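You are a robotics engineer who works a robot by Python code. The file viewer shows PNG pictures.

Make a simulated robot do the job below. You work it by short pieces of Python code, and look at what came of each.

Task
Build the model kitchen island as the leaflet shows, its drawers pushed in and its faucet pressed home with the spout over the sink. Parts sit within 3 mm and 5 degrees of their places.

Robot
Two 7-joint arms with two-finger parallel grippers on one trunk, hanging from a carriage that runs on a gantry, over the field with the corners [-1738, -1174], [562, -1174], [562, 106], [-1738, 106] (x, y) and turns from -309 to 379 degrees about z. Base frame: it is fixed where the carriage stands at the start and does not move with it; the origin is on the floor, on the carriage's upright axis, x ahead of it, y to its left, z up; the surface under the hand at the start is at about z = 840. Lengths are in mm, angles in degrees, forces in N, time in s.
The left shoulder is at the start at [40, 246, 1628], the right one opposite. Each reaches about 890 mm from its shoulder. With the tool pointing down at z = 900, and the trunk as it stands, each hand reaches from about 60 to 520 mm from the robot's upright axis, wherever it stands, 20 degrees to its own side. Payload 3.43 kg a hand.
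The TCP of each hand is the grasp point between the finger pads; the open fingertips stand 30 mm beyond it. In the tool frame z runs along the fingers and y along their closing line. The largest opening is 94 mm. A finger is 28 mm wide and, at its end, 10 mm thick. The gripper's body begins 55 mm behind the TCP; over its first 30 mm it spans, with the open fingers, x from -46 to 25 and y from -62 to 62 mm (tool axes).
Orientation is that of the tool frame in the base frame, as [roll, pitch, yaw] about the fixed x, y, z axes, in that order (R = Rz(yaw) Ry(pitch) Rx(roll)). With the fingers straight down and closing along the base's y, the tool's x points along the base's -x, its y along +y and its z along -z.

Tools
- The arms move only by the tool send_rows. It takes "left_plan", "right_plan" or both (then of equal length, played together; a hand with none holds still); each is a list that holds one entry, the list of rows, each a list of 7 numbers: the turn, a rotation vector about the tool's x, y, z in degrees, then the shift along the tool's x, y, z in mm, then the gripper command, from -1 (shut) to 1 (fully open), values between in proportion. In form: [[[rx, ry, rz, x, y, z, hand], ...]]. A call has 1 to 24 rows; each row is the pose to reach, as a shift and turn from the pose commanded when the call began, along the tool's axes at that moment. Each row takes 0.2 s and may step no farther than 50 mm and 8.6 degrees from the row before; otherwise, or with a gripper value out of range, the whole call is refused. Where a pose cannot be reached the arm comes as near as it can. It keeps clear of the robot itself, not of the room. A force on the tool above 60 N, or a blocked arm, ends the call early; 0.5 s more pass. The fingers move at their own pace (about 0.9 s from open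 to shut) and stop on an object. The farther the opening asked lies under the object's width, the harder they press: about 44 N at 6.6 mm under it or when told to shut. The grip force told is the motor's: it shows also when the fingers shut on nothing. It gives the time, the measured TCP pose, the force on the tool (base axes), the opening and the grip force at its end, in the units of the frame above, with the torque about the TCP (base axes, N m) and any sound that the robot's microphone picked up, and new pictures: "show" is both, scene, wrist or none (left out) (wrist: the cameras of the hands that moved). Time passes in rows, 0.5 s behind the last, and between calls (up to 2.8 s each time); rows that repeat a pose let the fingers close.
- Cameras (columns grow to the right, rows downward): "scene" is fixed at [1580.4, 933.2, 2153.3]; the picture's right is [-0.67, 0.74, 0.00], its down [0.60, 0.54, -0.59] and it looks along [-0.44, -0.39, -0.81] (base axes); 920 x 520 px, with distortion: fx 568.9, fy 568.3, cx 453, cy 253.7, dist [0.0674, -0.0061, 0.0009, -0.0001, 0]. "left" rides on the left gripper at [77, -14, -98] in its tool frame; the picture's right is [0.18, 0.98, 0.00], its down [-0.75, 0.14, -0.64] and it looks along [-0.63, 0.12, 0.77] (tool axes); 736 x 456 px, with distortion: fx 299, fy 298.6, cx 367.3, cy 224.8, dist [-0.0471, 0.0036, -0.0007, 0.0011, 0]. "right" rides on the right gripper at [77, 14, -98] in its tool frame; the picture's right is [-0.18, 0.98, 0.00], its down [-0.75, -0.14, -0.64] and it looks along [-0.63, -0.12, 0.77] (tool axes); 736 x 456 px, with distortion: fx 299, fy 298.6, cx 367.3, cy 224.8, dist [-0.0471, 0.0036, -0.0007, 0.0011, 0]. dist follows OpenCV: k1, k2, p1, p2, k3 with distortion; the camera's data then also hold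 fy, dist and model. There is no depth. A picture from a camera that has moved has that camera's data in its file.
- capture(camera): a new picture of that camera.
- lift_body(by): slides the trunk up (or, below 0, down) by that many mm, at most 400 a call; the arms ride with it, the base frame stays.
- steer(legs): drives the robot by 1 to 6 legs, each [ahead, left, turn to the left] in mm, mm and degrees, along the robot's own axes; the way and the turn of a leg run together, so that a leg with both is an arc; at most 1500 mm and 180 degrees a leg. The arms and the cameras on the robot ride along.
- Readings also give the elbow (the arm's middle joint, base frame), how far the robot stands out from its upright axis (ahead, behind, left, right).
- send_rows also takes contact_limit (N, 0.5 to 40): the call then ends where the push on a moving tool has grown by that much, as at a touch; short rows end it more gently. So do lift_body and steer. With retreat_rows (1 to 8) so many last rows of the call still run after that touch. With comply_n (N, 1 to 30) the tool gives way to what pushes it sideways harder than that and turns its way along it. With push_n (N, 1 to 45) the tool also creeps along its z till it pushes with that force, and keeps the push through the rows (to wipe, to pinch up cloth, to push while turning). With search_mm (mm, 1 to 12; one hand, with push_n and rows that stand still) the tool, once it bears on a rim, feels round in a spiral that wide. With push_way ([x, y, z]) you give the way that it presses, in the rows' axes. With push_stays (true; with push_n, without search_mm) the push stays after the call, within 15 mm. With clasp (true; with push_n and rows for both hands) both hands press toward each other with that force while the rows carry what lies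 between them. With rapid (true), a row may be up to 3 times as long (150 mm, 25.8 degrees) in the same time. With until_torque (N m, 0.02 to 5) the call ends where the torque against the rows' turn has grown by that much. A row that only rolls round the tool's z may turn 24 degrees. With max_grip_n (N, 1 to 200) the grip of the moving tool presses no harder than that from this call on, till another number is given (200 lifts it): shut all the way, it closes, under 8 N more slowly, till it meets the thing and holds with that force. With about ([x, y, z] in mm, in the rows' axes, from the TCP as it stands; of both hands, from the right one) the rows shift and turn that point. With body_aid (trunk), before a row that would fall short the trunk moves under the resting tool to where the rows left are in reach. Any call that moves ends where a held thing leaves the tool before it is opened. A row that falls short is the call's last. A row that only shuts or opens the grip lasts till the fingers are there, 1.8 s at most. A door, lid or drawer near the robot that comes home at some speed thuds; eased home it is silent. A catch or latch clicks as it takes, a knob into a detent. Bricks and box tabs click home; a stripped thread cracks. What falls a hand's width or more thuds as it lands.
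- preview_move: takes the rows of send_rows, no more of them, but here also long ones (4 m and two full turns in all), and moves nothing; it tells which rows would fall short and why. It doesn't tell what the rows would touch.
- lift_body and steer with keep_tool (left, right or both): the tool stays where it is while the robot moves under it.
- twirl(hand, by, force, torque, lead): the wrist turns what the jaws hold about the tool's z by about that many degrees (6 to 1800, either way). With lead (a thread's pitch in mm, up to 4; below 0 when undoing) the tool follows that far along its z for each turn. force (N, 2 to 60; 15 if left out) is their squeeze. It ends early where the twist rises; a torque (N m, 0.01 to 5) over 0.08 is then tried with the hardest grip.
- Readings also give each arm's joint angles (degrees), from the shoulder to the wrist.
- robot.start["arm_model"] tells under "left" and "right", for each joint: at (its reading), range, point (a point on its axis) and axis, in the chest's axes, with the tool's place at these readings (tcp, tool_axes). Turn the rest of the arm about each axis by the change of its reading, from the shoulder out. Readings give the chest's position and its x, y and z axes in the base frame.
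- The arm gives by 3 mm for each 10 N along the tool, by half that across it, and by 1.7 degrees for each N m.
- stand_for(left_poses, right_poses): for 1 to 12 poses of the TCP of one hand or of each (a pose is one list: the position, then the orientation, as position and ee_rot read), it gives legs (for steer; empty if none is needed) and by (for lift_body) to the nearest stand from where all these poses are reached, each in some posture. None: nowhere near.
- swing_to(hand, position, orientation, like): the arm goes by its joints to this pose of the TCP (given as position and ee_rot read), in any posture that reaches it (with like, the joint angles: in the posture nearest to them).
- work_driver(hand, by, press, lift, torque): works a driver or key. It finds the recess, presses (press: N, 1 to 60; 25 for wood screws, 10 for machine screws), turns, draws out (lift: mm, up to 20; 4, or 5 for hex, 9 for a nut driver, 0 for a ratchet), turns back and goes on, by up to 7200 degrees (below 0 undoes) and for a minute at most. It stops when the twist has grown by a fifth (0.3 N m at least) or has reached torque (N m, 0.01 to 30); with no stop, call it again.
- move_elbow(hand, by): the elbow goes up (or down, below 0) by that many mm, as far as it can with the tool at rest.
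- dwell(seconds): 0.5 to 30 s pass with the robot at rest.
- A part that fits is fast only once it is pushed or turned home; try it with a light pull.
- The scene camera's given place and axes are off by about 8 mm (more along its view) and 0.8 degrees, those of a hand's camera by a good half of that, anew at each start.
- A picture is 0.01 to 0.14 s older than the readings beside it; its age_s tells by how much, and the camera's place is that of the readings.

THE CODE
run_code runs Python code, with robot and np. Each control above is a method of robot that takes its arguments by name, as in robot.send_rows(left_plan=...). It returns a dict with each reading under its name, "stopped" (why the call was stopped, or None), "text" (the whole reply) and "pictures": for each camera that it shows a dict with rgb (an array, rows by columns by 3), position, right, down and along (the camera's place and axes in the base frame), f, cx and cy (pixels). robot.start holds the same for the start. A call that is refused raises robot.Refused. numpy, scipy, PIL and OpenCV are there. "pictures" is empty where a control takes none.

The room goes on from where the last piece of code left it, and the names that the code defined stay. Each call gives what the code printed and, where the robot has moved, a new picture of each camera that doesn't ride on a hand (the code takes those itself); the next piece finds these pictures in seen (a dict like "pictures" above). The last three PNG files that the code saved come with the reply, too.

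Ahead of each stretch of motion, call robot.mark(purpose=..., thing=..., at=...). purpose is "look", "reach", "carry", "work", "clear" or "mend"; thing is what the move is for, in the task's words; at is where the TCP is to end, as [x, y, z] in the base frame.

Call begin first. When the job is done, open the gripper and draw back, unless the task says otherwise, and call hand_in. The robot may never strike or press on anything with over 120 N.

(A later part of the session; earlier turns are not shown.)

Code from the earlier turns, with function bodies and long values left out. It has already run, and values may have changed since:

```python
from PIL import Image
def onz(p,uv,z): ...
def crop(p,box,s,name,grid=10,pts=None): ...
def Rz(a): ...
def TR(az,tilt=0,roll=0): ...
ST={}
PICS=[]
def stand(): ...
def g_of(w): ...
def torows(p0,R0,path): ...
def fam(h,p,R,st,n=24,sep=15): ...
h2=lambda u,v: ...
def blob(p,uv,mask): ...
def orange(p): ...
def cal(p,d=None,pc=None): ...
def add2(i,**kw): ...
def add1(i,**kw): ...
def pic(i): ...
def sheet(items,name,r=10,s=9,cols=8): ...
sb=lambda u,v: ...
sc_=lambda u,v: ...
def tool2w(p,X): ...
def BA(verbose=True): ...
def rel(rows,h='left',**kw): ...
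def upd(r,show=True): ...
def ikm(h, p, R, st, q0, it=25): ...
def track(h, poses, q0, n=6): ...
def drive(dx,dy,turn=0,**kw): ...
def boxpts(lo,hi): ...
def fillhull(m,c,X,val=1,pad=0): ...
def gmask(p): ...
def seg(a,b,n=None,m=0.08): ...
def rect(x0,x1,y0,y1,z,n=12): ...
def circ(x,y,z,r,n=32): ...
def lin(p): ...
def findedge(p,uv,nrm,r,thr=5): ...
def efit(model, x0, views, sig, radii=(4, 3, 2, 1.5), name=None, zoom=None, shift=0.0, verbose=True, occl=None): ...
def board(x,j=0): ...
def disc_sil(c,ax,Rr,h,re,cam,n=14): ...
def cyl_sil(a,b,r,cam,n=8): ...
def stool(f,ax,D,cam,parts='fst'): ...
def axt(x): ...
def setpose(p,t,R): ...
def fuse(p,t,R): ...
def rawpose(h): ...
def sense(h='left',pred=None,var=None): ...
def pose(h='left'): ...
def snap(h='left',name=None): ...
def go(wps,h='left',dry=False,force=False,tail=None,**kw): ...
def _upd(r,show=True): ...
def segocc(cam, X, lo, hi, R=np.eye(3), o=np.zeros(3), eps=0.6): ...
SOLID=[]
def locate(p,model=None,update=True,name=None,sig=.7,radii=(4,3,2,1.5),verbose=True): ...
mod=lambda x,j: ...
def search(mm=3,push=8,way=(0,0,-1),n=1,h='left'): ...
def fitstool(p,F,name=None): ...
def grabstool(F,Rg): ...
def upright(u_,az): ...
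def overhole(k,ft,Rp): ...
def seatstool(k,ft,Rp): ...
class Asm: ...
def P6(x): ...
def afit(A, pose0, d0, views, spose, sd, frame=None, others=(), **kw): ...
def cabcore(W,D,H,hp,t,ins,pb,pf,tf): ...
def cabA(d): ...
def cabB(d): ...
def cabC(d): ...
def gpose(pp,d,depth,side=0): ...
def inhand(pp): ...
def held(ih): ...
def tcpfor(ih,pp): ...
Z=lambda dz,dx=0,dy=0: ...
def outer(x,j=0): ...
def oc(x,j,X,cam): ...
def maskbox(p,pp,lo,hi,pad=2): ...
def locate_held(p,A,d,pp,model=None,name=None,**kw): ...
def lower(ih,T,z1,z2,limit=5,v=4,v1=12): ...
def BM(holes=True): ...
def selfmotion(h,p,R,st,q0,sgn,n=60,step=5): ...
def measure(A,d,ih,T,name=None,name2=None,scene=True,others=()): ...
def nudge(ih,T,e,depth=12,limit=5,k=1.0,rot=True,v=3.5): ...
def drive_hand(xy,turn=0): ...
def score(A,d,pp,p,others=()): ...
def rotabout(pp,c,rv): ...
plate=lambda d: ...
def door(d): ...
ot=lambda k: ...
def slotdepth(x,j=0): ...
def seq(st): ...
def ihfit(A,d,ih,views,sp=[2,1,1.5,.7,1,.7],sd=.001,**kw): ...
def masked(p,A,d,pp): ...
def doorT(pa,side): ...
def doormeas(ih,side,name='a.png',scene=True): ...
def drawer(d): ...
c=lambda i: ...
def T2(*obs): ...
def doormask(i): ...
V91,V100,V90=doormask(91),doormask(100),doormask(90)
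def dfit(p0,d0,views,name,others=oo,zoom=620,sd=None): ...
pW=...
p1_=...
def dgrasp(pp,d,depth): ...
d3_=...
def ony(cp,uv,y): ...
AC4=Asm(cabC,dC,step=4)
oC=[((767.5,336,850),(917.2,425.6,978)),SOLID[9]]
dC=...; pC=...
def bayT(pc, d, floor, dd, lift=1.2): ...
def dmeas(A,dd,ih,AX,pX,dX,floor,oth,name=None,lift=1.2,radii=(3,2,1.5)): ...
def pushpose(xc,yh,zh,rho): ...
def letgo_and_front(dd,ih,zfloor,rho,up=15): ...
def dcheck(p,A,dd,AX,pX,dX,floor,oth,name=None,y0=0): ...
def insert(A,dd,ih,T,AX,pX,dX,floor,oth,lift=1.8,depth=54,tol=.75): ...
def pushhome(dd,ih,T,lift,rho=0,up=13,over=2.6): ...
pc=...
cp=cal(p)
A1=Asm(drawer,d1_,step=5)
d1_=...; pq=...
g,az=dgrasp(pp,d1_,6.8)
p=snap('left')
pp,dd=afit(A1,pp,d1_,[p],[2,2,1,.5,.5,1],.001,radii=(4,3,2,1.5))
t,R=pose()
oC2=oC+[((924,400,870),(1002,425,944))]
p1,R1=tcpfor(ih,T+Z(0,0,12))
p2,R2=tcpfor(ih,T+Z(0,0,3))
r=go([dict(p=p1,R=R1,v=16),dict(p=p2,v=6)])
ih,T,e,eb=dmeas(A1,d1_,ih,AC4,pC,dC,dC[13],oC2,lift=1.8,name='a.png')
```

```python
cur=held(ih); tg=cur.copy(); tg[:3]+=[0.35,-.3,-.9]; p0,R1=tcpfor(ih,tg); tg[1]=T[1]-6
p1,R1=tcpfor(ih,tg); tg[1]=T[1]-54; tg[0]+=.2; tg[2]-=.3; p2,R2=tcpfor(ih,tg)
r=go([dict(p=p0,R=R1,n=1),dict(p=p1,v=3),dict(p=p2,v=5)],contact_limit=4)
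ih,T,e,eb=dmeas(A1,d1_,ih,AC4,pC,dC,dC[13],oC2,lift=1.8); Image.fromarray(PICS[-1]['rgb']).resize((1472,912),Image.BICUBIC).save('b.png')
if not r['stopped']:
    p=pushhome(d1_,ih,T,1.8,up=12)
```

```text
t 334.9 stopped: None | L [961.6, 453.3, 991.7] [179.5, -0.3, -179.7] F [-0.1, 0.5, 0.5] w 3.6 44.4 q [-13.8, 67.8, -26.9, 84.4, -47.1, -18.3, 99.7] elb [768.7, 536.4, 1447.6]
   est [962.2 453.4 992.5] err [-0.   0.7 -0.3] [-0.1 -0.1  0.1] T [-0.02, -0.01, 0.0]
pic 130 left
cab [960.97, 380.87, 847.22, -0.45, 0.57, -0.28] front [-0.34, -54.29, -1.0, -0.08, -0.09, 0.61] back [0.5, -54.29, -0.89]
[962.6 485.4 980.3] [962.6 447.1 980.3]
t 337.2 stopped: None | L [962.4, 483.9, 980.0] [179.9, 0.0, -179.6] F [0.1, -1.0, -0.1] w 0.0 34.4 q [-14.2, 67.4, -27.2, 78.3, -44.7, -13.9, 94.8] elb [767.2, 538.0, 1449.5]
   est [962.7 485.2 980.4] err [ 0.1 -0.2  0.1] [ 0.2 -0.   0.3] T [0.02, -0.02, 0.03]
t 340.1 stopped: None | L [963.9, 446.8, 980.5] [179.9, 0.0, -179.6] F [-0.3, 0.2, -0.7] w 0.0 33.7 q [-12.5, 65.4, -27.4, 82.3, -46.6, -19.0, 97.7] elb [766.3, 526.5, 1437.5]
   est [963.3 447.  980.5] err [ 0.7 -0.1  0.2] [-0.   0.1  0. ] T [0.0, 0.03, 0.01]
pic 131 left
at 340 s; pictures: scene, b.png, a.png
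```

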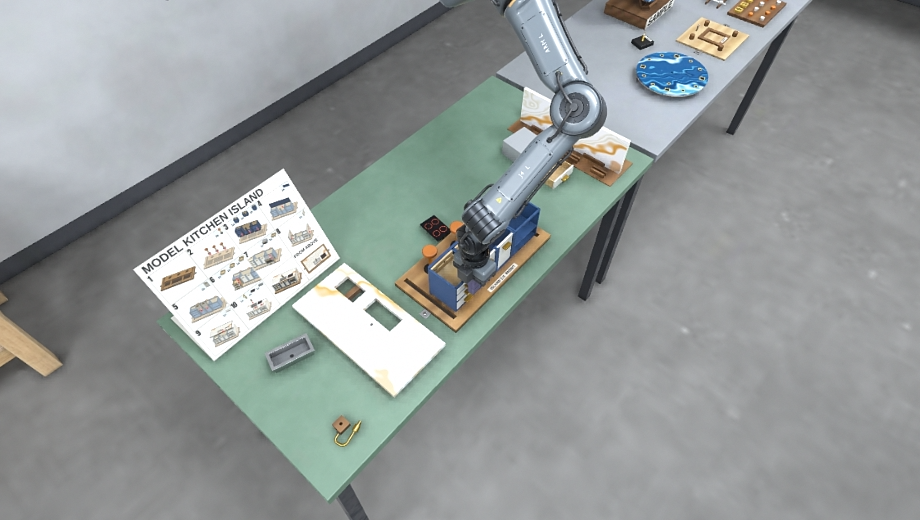

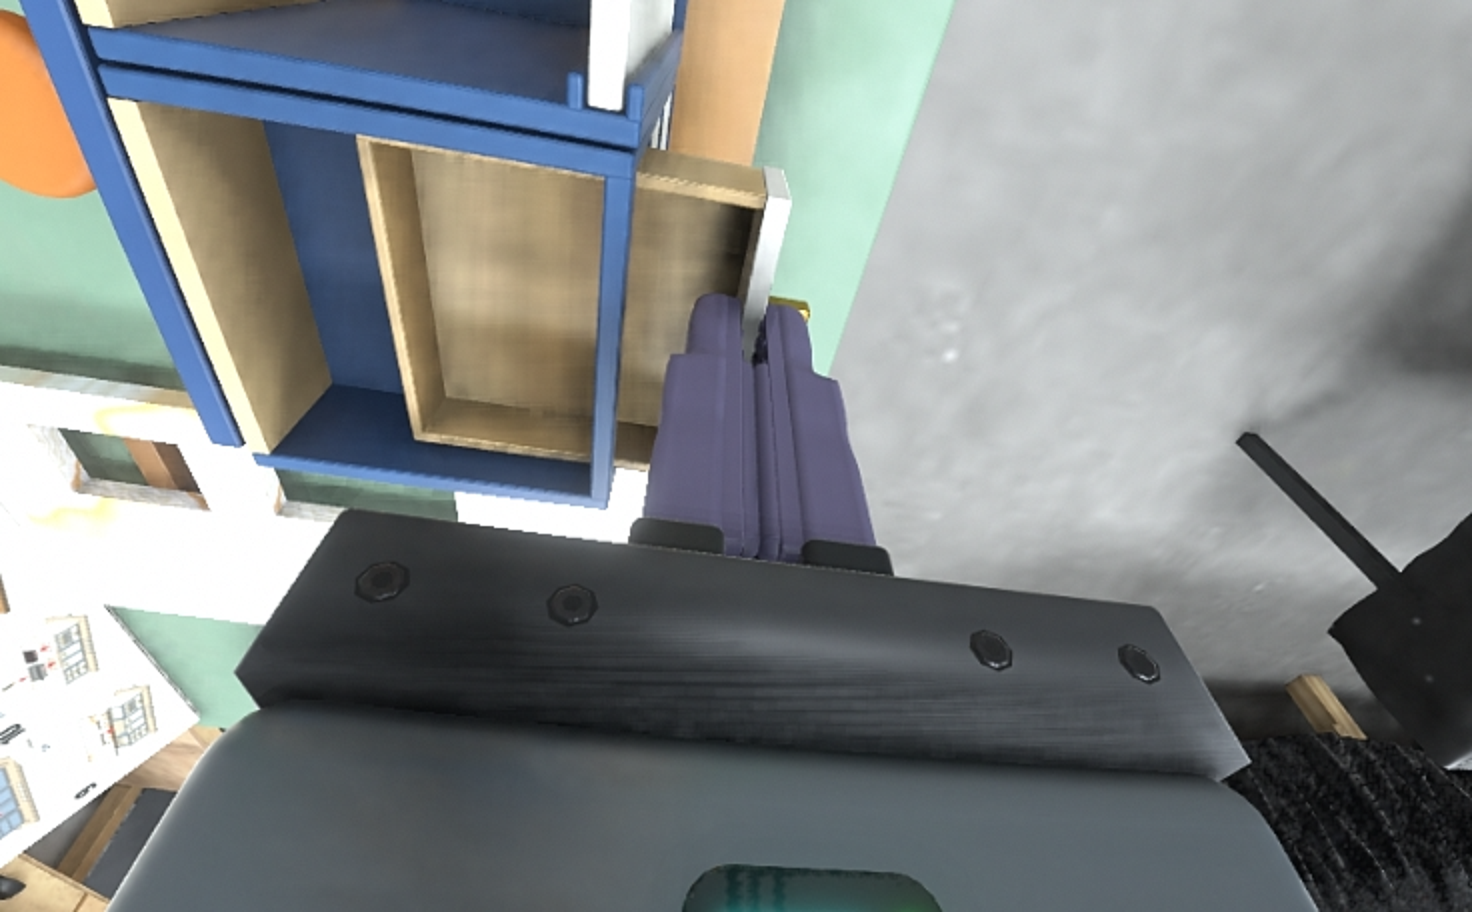

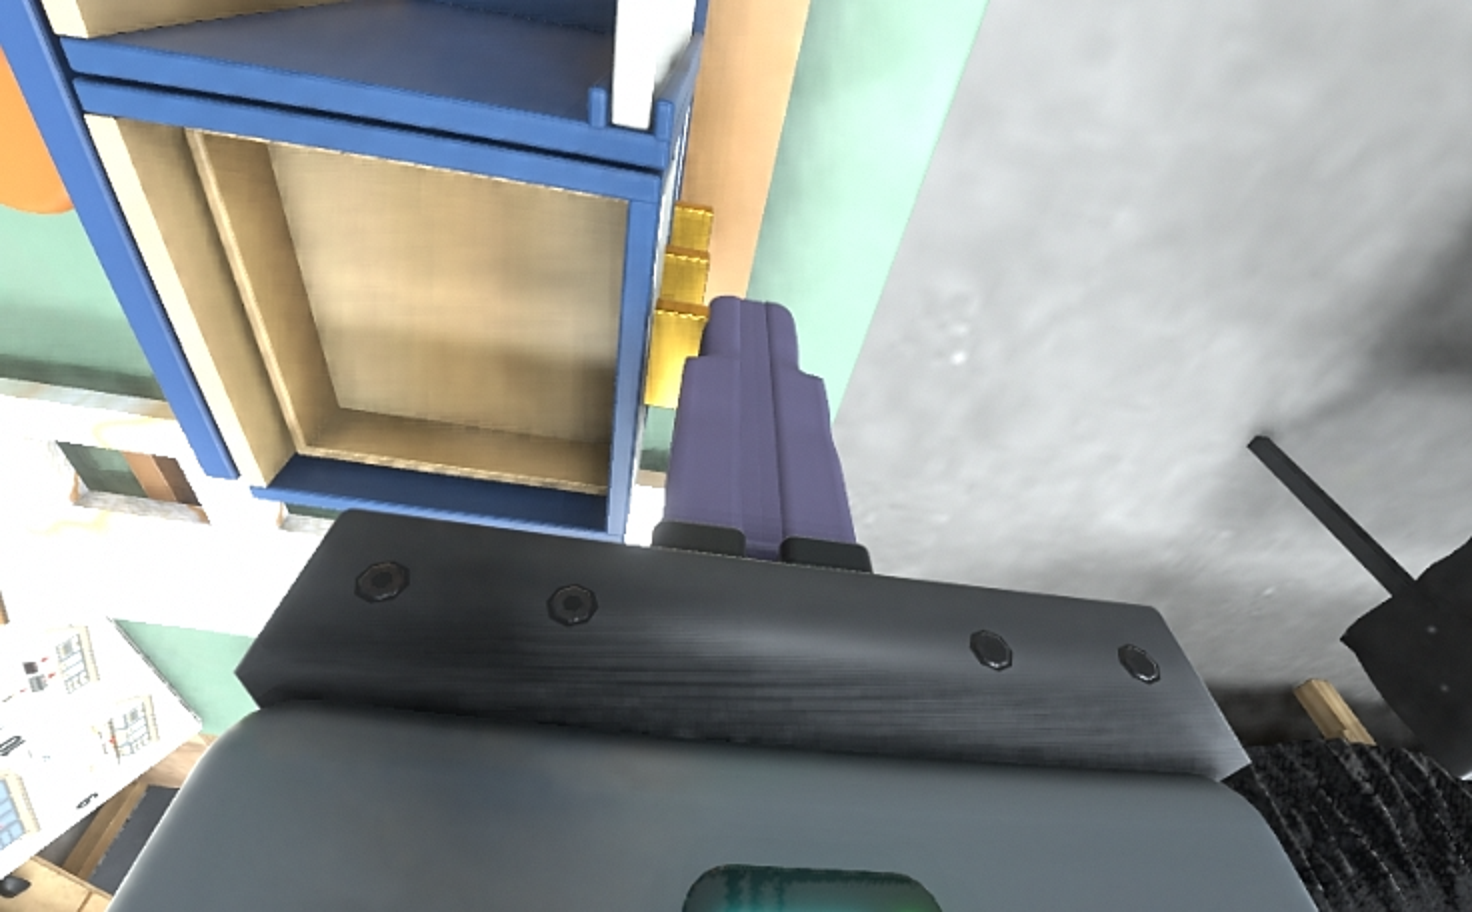

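```python
robot.mark(purpose='clear',thing='drawer',at=[960,465,1022])
t,R=pose()
r=go([dict(p=t+[0,12,3],v=12),dict(p=[960,465,1022],R=TR(178.5),g=g_of(22))])
dW=d3_.copy(); dW[[0,2,5,7,11]]=[97.6,29.4,98.8,31.5,17]; AW=Asm(drawer,dW,step=5)
pW[2]=840; g,az=dgrasp(pW,dW,8); print(g,az)
robot.mark(purpose='reach',thing='drawer',at=[float(x) for x in g])
drive_hand((g[0]+3,g[1]+5))
p0=snap('left','c.png')
r=go([dict(p=g+[0,0,22],R=TR(az),v=30)])
p=snap('left','a.png')
pq,dW=afit(AW,pW*[1,1,1,0,0,1],dW,[p,p0,PICS[89],PICS[126]],[1,1,.3,.05,.05,1],[.3,.01,1,.01,.01,.3,.01,1,.01,.01,.01,2,.01],radii=(3,2,1.5,1.2),shift=.6)
pp,dd=afit(AW,pq*[1,1,1,0,0,1],dW,[p],[2,2,1,.05,.05,1],.001,name='b.png',radii=(3,2,1.5),zoom=900)
```

```text
t 341.4 stopped: None | L [960.8, 465.3, 1021.0] [-179.9, 0.3, 178.5] F [0.2, -0.7, -0.3] w 22.0 0.1 q [-19.8, 74.4, -24.0, 89.8, -45.1, -14.6, 102.1] elb [771.6, 551.1, 1488.8]
   est [ 960.   465.  1021.7] err [ 0.  -0.  -0.3] [-0.1 -0.3 -0. ] T [0.0, -0.01, -0.01]
[406.6 346.9 892.2] 178.43119534066176
   new stand [  4.  -89.5]
t 344.7 stopped: None | L [407.1, 358.1, 1022.9] [-180.0, 0.3, 178.6] F [0.0, -0.3, 0.4] w 22.0 0.1 q [-19.8, 74.5, -24.1, 89.9, -45.1, -14.5, 101.7] elb [217.6, 440.6, 1486.3]
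   stand [   7.8  -88.7  -18.6 1594.5]
pic 132 left
t 346.9 stopped: None | L [405.8, 346.1, 913.0] [-180.0, 0.3, 178.6] F [-0.4, -0.3, 0.3] w 22.0 0.1 q [-6.6, 55.7, -31.9, 66.5, -41.6, -17.4, 83.9] elb [212.8, 385.5, 1390.1]
   est [406.6 346.3 913.6] err [-0.1 -0.6 -0.6] [-0.  -0.3  0.1] T [-0.01, -0.03, -0.01]
pic 133 left
fit [406.88, 344.71, 839.8, -0.02, 0.01, -1.53, 97.72, 79.05, 29.77, 2.71, 2.72, 98.98, 4.91, 31.98, 0.0, 25.75, 11.74, 16.95, 3.0]
sd  [0.25, 0.14, 0.18, 0.05, 0.04, 0.03, 0.09, 0.01, 0.12, 0.01, 0.01, 0.16, 0.01, 0.13, 0.01, 0.01, 0.01, 0.18, 0.01]
views [(189, 0.21, [0.8, 0.1, -0.1]), (229, 0.26, [0.4, -0.0, -0.1]), (176, 0.13, [-0.1, 0.6, -0.1]), (104, 0.27, [-0.4, -0.2, 0.1])]
fit [407.64, 344.79, 839.75, 0.02, 0.05, -1.47, 97.72, 79.05, 29.77, 2.71, 2.72, 98.98, 4.91, 31.98, 0.0, 25.75, 11.74, 16.95, 3.0]
sd  [0.06, 0.04, 0.1, 0.05, 0.07, 0.05, 0.0, 0.0, 0.0, 0.0, 0.0, 0.0, 0.0, 0.0, 0.0, 0.0, 0.0, 0.0, 0.0]
views [(190, 0.2, [0.0, 0.0, -0.0])]
at 347 s; pictures: scene, c.png, a.png, b.png
```

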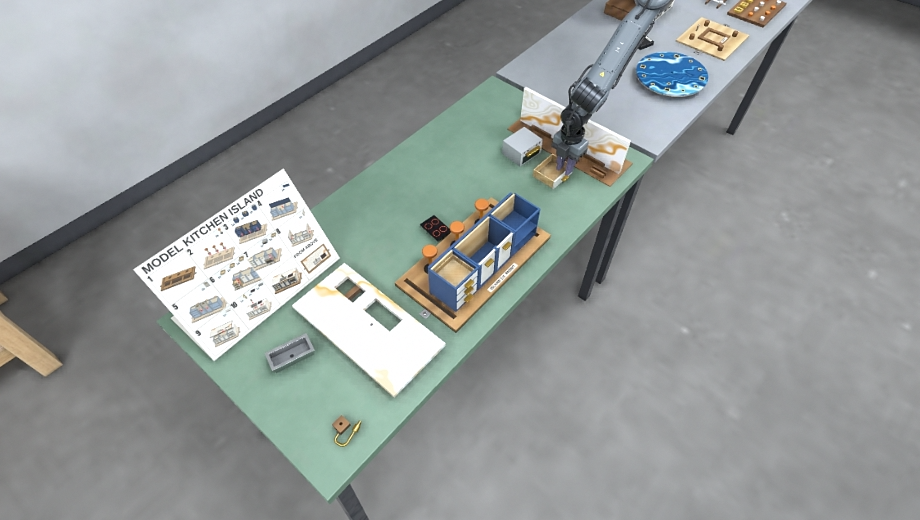

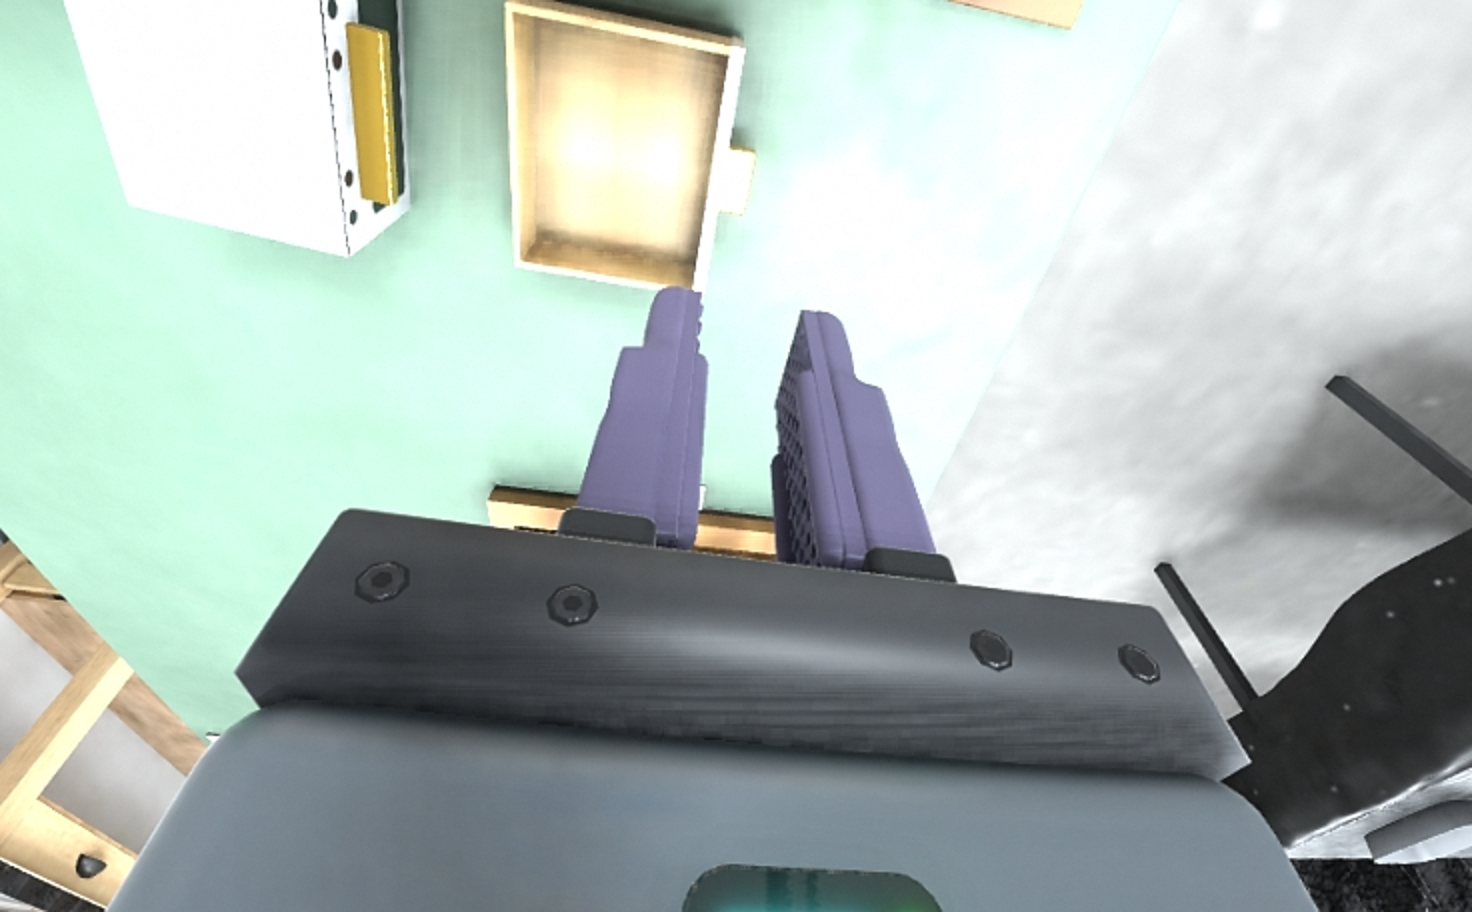

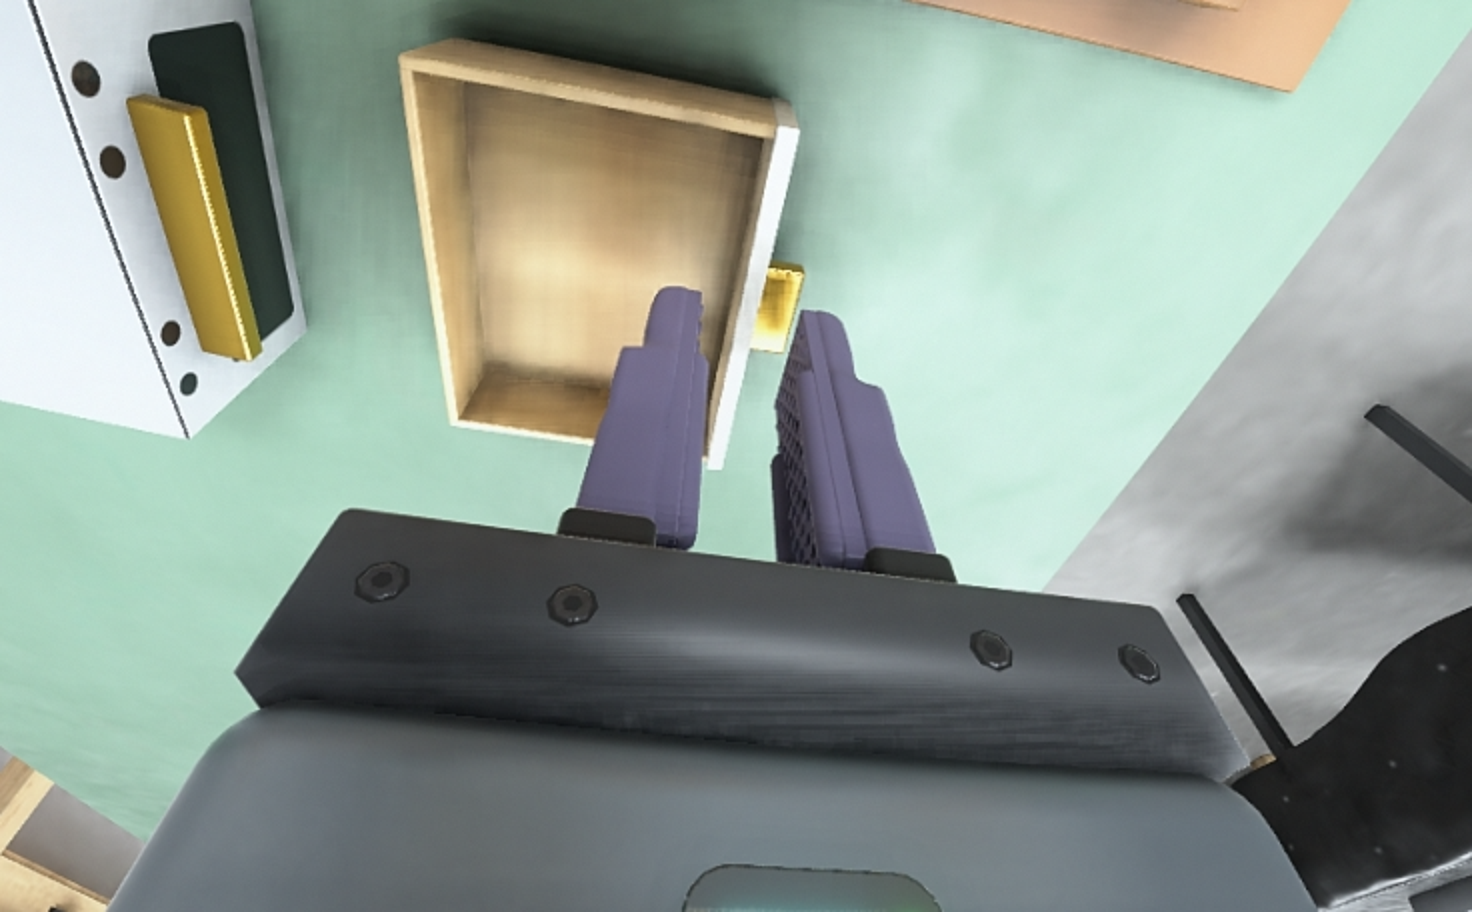

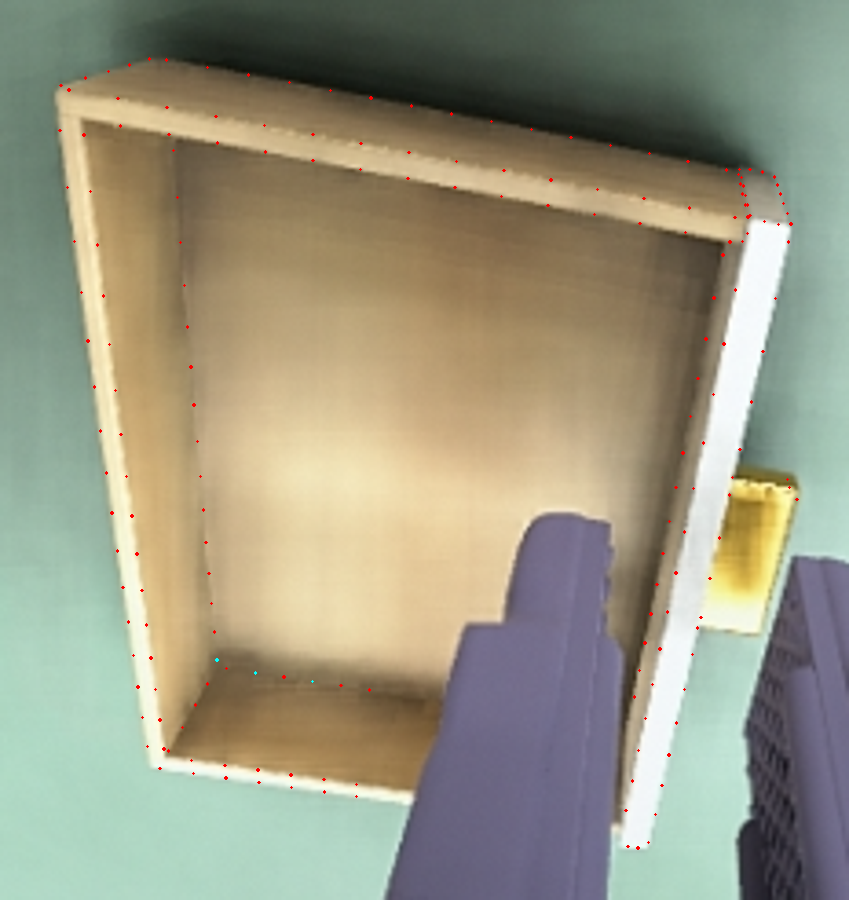

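```python
g,az=dgrasp(pp,dW,8); print(g,az)
r=go([dict(p=g,R=TR(az),v=9)],contact_limit=6)
assert not r['stopped']
rel([[0,0,0,0,0,0,-1]]); assert 2.5<ST['left_gripper_width']<5.5
p=snap('left')
pp,dd=afit(AW,pp,dW,[p],[2,2,1,.5,.5,1],.001,radii=(4,3,2,1.5)); ih=inhand(pp); print(ih[0])
robot.mark(purpose='carry',thing='drawer',at=[712,457,928])
t,R=pose()
r=go([dict(p=t+[0,3,22],v=18),dict(p=[t[0]+10,t[1]+40,940],R=TR(180))])
assert not r['stopped']
def drive_via(pts):
    s=stand(); t,_=pose(); legs=[]; cur=t[:2]
    for q in pts:
        d=Rz(-s[2])@np.r_[np.array(q)-cur,0]; legs.append([float(d[0]),float(d[1]),0.]); cur=np.array(q,float)
    end=np.array(s[:2])+cur-t[:2]; print('end stand',end); assert end[0]<563 and end[1]<107
    r=upd(robot.steer(legs=legs)); print('   stand',np.round(stand(),1)); return r
drive_via([(565,538),(711,542)])
p=snap('left','a.png')
```

```text
[407.7 347.2 892.4] 178.5299534741563
t 348.3 stopped: None | L [407.0, 347.7, 892.8] [-179.8, -0.6, 178.6] F [0.6, 0.6, -0.7] w 22.0 0.1 q [-2.7, 52.0, -33.8, 58.8, -41.4, -16.3, 79.8] elb [220.8, 370.3, 1372.0]
   est [407.5 347.4 892.3] err [-0.2  0.2 -0.1] [-0.1  0.6  0.1] T [-0.03, -0.03, -0.02]
t 349.1 stopped: None | L [406.6, 349.5, 892.6] [-179.8, -0.6, 178.6] F [-0.7, 0.5, -0.7] w 3.5 43.9 q [-2.7, 52.0, -33.7, 58.6, -41.4, -16.1, 79.7] elb [220.8, 370.3, 1372.0]
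    left_mean force : [0.08, 0.14, -0.15]
   T [0.01, 0.0, 0.01]
pic 134 left
fit [407.9, 345.48, 838.1, -0.2, 0.25, -1.5, 97.72, 79.05, 29.77, 2.71, 2.72, 98.98, 4.91, 31.98, 0.0, 25.75, 11.74, 16.95, 3.0]
sd  [0.08, 0.08, 0.21, 0.2, 0.11, 0.08, 0.0, 0.0, 0.0, 0.0, 0.0, 0.0, 0.0, 0.0, 0.0, 0.0, 0.0, 0.0, 0.0]
views [(119, 0.29, [0.0, 0.0, -0.0])]
[-1.5 -3.4 54.3]
t 350.3 stopped: None | L [416.3, 387.0, 939.2] [179.9, 0.1, 180.0] F [0.0, 0.3, 0.0] w 3.5 43.5 q [-7.9, 59.8, -29.1, 65.7, -44.3, -13.6, 84.6] elb [215.6, 403.3, 1410.7]
   est [417.1 387.6 939.4] err [ 0.1 -1.5 -0.6] [ 0.1 -0.1 -0. ] T [0.0, 0.03, 0.02]
end stand [299.8  66.1]
t 353.1 stopped: None | L [713.4, 541.1, 939.2] [179.8, 0.2, 179.8] F [0.5, -0.3, -0.2] w 3.5 43.8 q [-8.0, 59.9, -29.1, 65.9, -44.2, -13.7, 84.7] elb [513.4, 557.3, 1408.2]
   stand [ 301.9   69.3  -18.7 1595. ]
pic 135 left
at 353 s; pictures: scene, a.png
```

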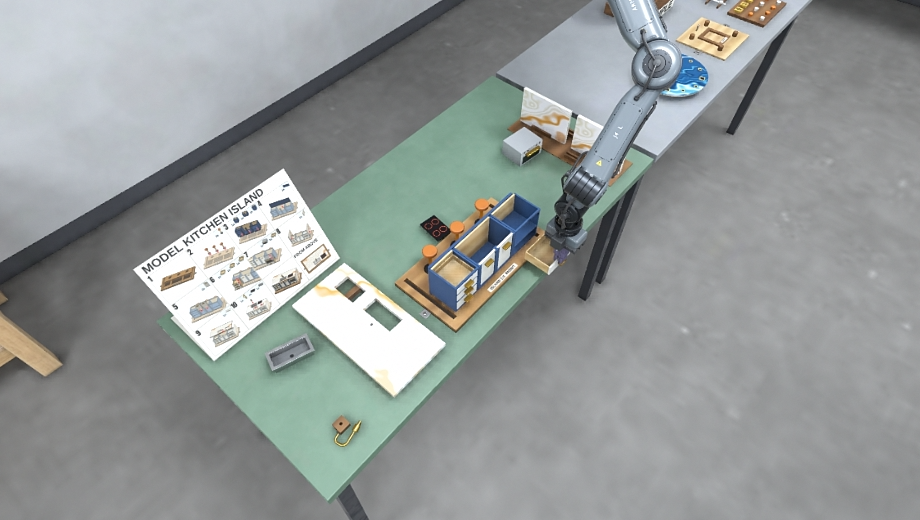

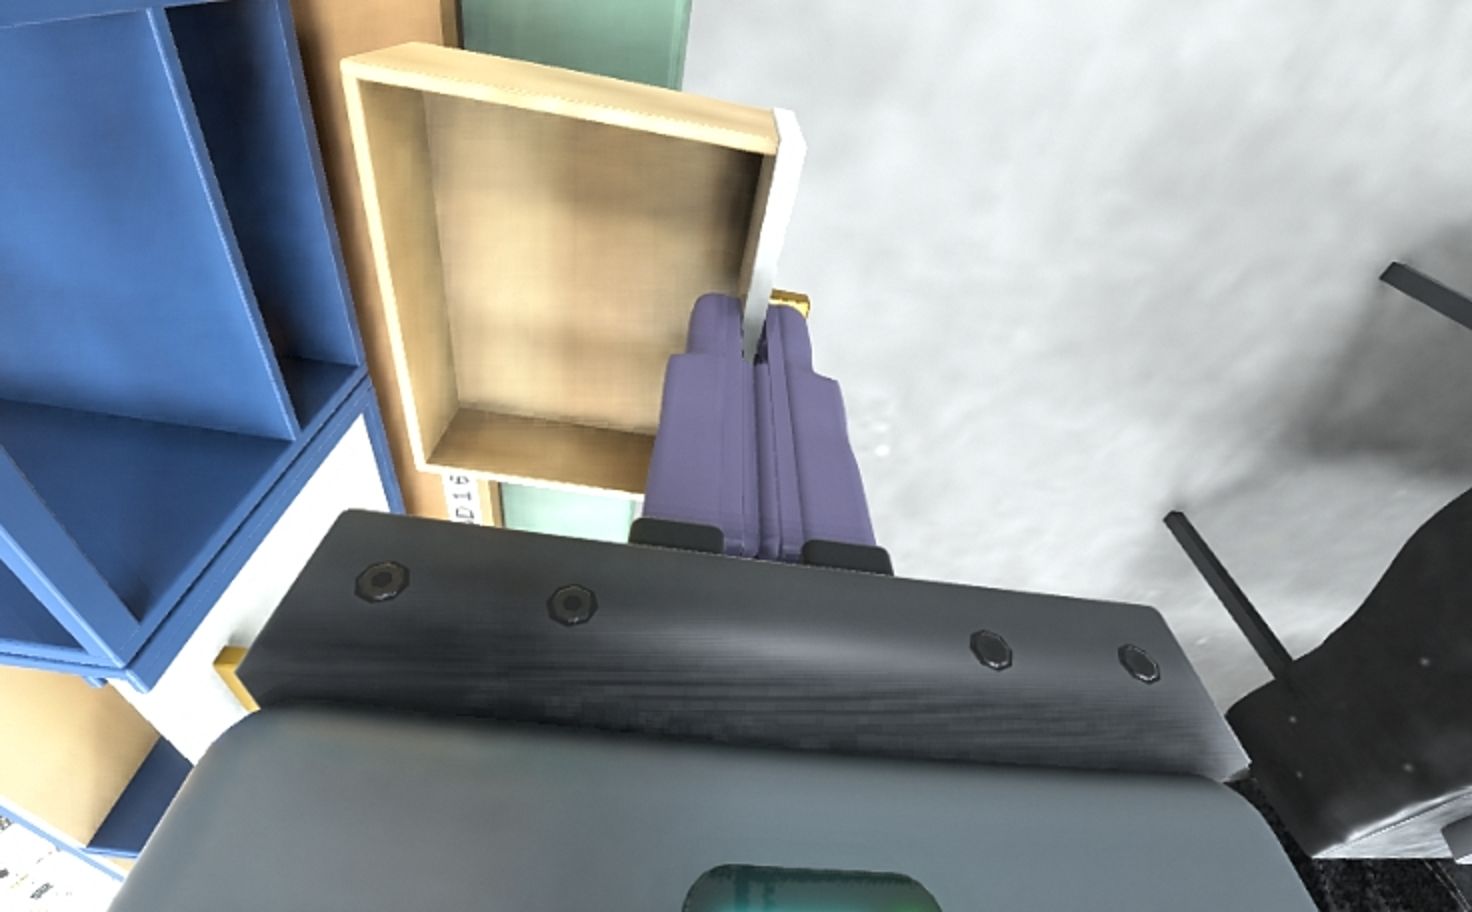

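```python
p=PICS[135]
ih,_=ihfit(AW,dW,(np.array([-1,-2.45,52.7]),ih[1]),[p],sp=[1,.3,1,1,.5,.5],radii=(3,2,1.5),name='b.png',zoom=800); print(ih[0],held(ih))
dB=np.array([109.3,89.6,132.3,22.8,4.6,8,8.2,11.7,4.23,4.9,7.1,65.3,3.5]); AB4=Asm(cabB,dB,step=4)
oB=[((767.5,336,850),(917.2,425.6,978)),SOLID[9]]
pB,dB=afit(AB4,[711.8,380.8,846.4,0,0,-.3],dB,[masked(p,AW,dW,held(ih)),PICS[107],PICS[108]],[1,1,.5,.1,.1,.5],[.2,.1,.01,.1,.05,.01,.01,.01,.1,.1,.2,.7,.1],others=oB+[((790,350,1000),(900,500,1400))],name='a.png',radii=(4,3,2,1.5),shift=.7)
```

```text
fit [714.0, 539.15, 886.79, 0.02, -0.61, -0.2, 97.72, 79.05, 29.77, 2.71, 2.72, 98.98, 4.91, 31.98, 0.0, 25.75, 11.74, 16.95, 3.0]
sd  [0.06, 0.05, 0.16, 0.14, 0.07, 0.05, 0.0, 0.0, 0.0, 0.0, 0.0, 0.0, 0.0, 0.0, 0.0, 0.0, 0.0, 0.0, 0.0]
views [(164, 0.26, [-0.0, -0.0, 0.0])]
[ 0.3 -2.5 52.6] [714.  539.1 886.8   0.   -0.6  -0.2]
fit [712.08, 381.15, 847.0, -0.02, 0.05, -0.53, 108.16, 89.64, 132.3, 24.25, 4.6, 8.0, 8.2, 11.7, 4.28, 4.99, 6.97, 66.38, 3.44]
sd  [0.32, 0.21, 0.31, 0.06, 0.06, 0.05, 0.25, 0.11, 0.01, 0.21, 0.04, 0.01, 0.01, 0.01, 0.1, 0.1, 0.1, 0.14, 0.09]
views [(158, 0.23, [-1.2, 0.1, -0.1]), (85, 0.23, [0.1, -0.1, 0.5]), (0, None, [0.0, 0.0, 0.0])]
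at 353 s; pictures: b.png, a.png
```

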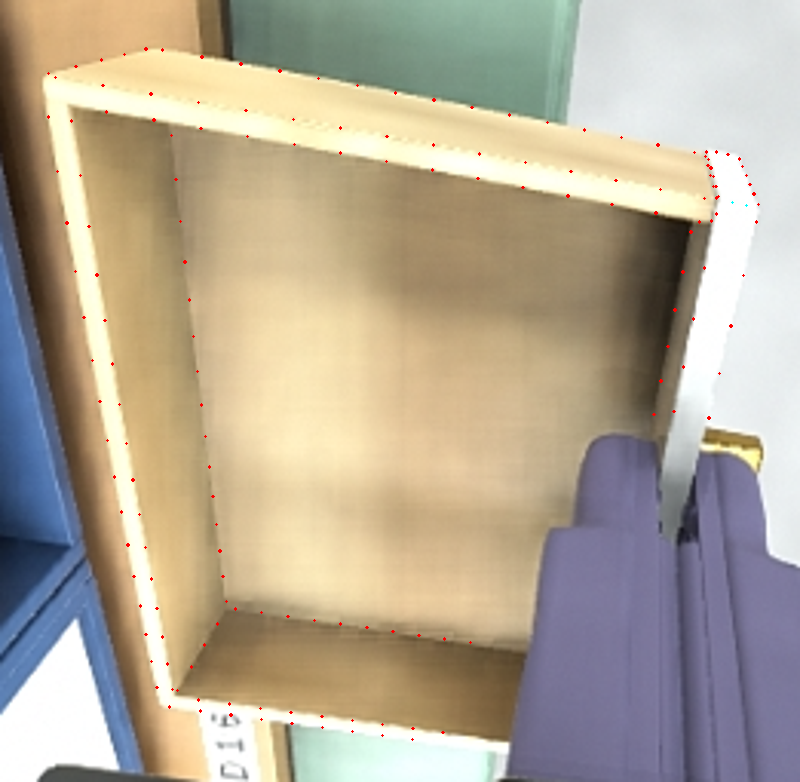

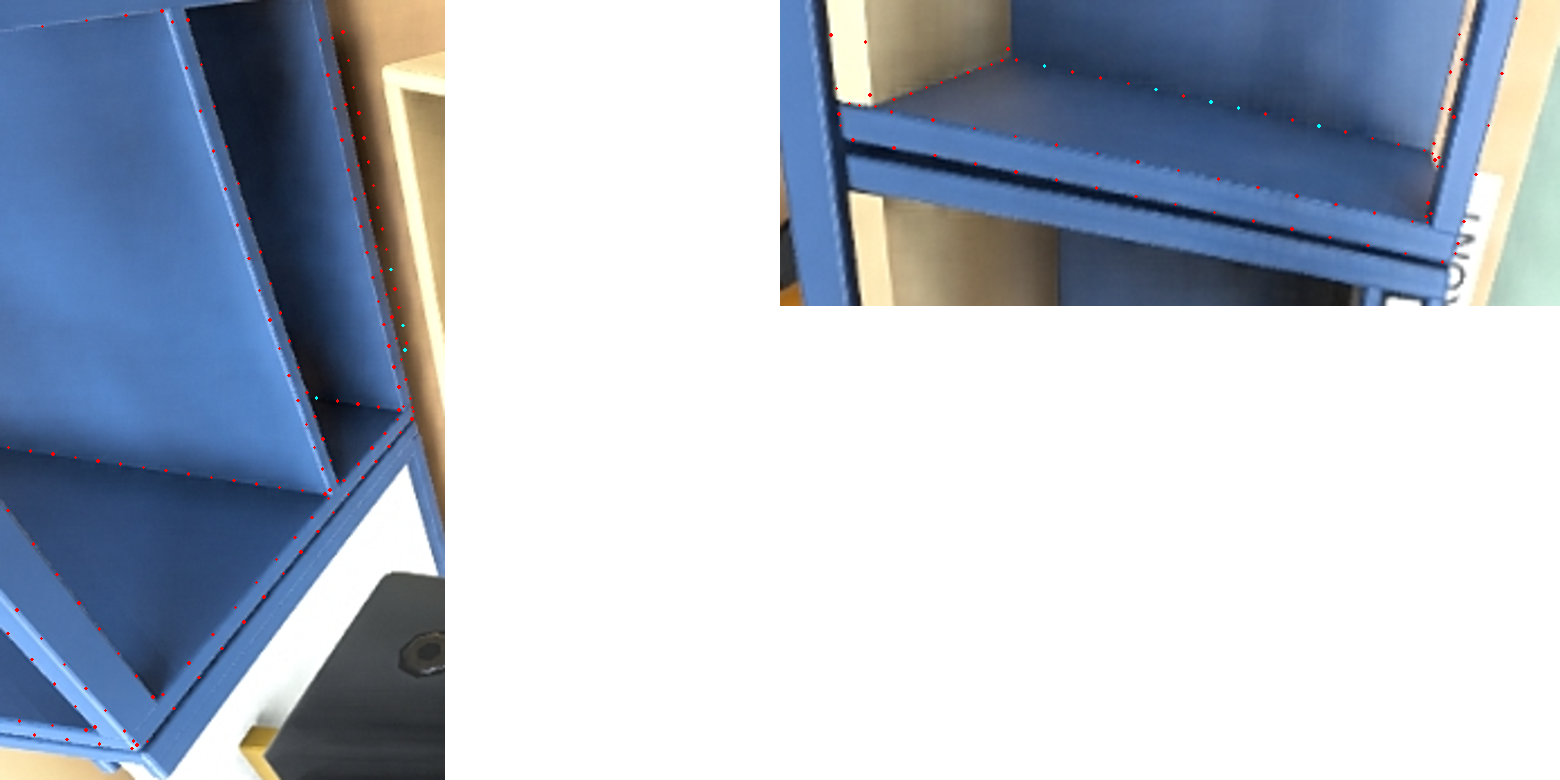

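```python
dB=np.array([109.3,89.6,132.3,22.8,4.6,8,8.2,11.7,4.23,4.9,7.1,65.5,3.5]); AB4=Asm(cabB,dB,step=4,skip=lambda Y,ax,d:Y[:,2]<22)
pB,dB=afit(AB4,[711.5,380.8,847,0,0,-.4],dB,[masked(p,AW,dW,held(ih))],[1.5,1.5,1.5,.1,.1,.5],[.01]*11+[.7,.01],others=oB,radii=(3,2,1.5))
fl=dB[3]+dB[8]
T=bayT(pB,dB,fl,dW,1.8)
p1,R1=tcpfor(ih,T+Z(0,0,12)); p2,R2=tcpfor(ih,T+Z(0,0,3.5))
r=go([dict(p=p1,R=R1,v=16),dict(p=p2,v=6)])
ih,T,e,eb=dmeas(AW,dW,ih,AB4,pB,dB,fl,oB,lift=1.8,name='a.png'); crop(PICS[-1],(0,0,440,300),3,'b.png')
S=snap('scene'); crop(S,(495,190,580,280),12,'c.png')
```

```text
fit [711.87, 379.9, 846.38, -0.12, -0.04, -0.47, 109.3, 89.6, 132.3, 22.8, 4.6, 8.0, 8.2, 11.7, 4.23, 4.9, 7.1, 65.47, 3.5]
sd  [0.17, 0.09, 0.14, 0.06, 0.07, 0.08, 0.01, 0.01, 0.01, 0.01, 0.01, 0.01, 0.01, 0.01, 0.01, 0.01, 0.01, 0.09, 0.01]
views [(145, 0.22, [0.0, -0.0, -0.0])]
t 355.0 stopped: None | L [712.0, 510.8, 929.2] [179.6, -0.5, 179.8] F [-0.2, -0.2, 0.3] w 3.5 44.2 q [-6.4, 57.2, -30.0, 67.2, -44.9, -17.7, 85.9] elb [512.5, 549.9, 1395.5]
   est [712.8 510.1 928.3] err [-0.9  0.5  0.8] [0.2 0.1 0.3] T [0.03, 0.0, 0.01]
pic 136 left
cab [711.19, 380.3, 845.93, -0.17, -0.05, -0.45] front [-0.29, 3.7, 1.38, 0.22, 0.14, 0.27] back [0.08, 3.7, 1.08]
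pic 137 scene
at 355 s; pictures: scene, a.png, b.png, c.png
```

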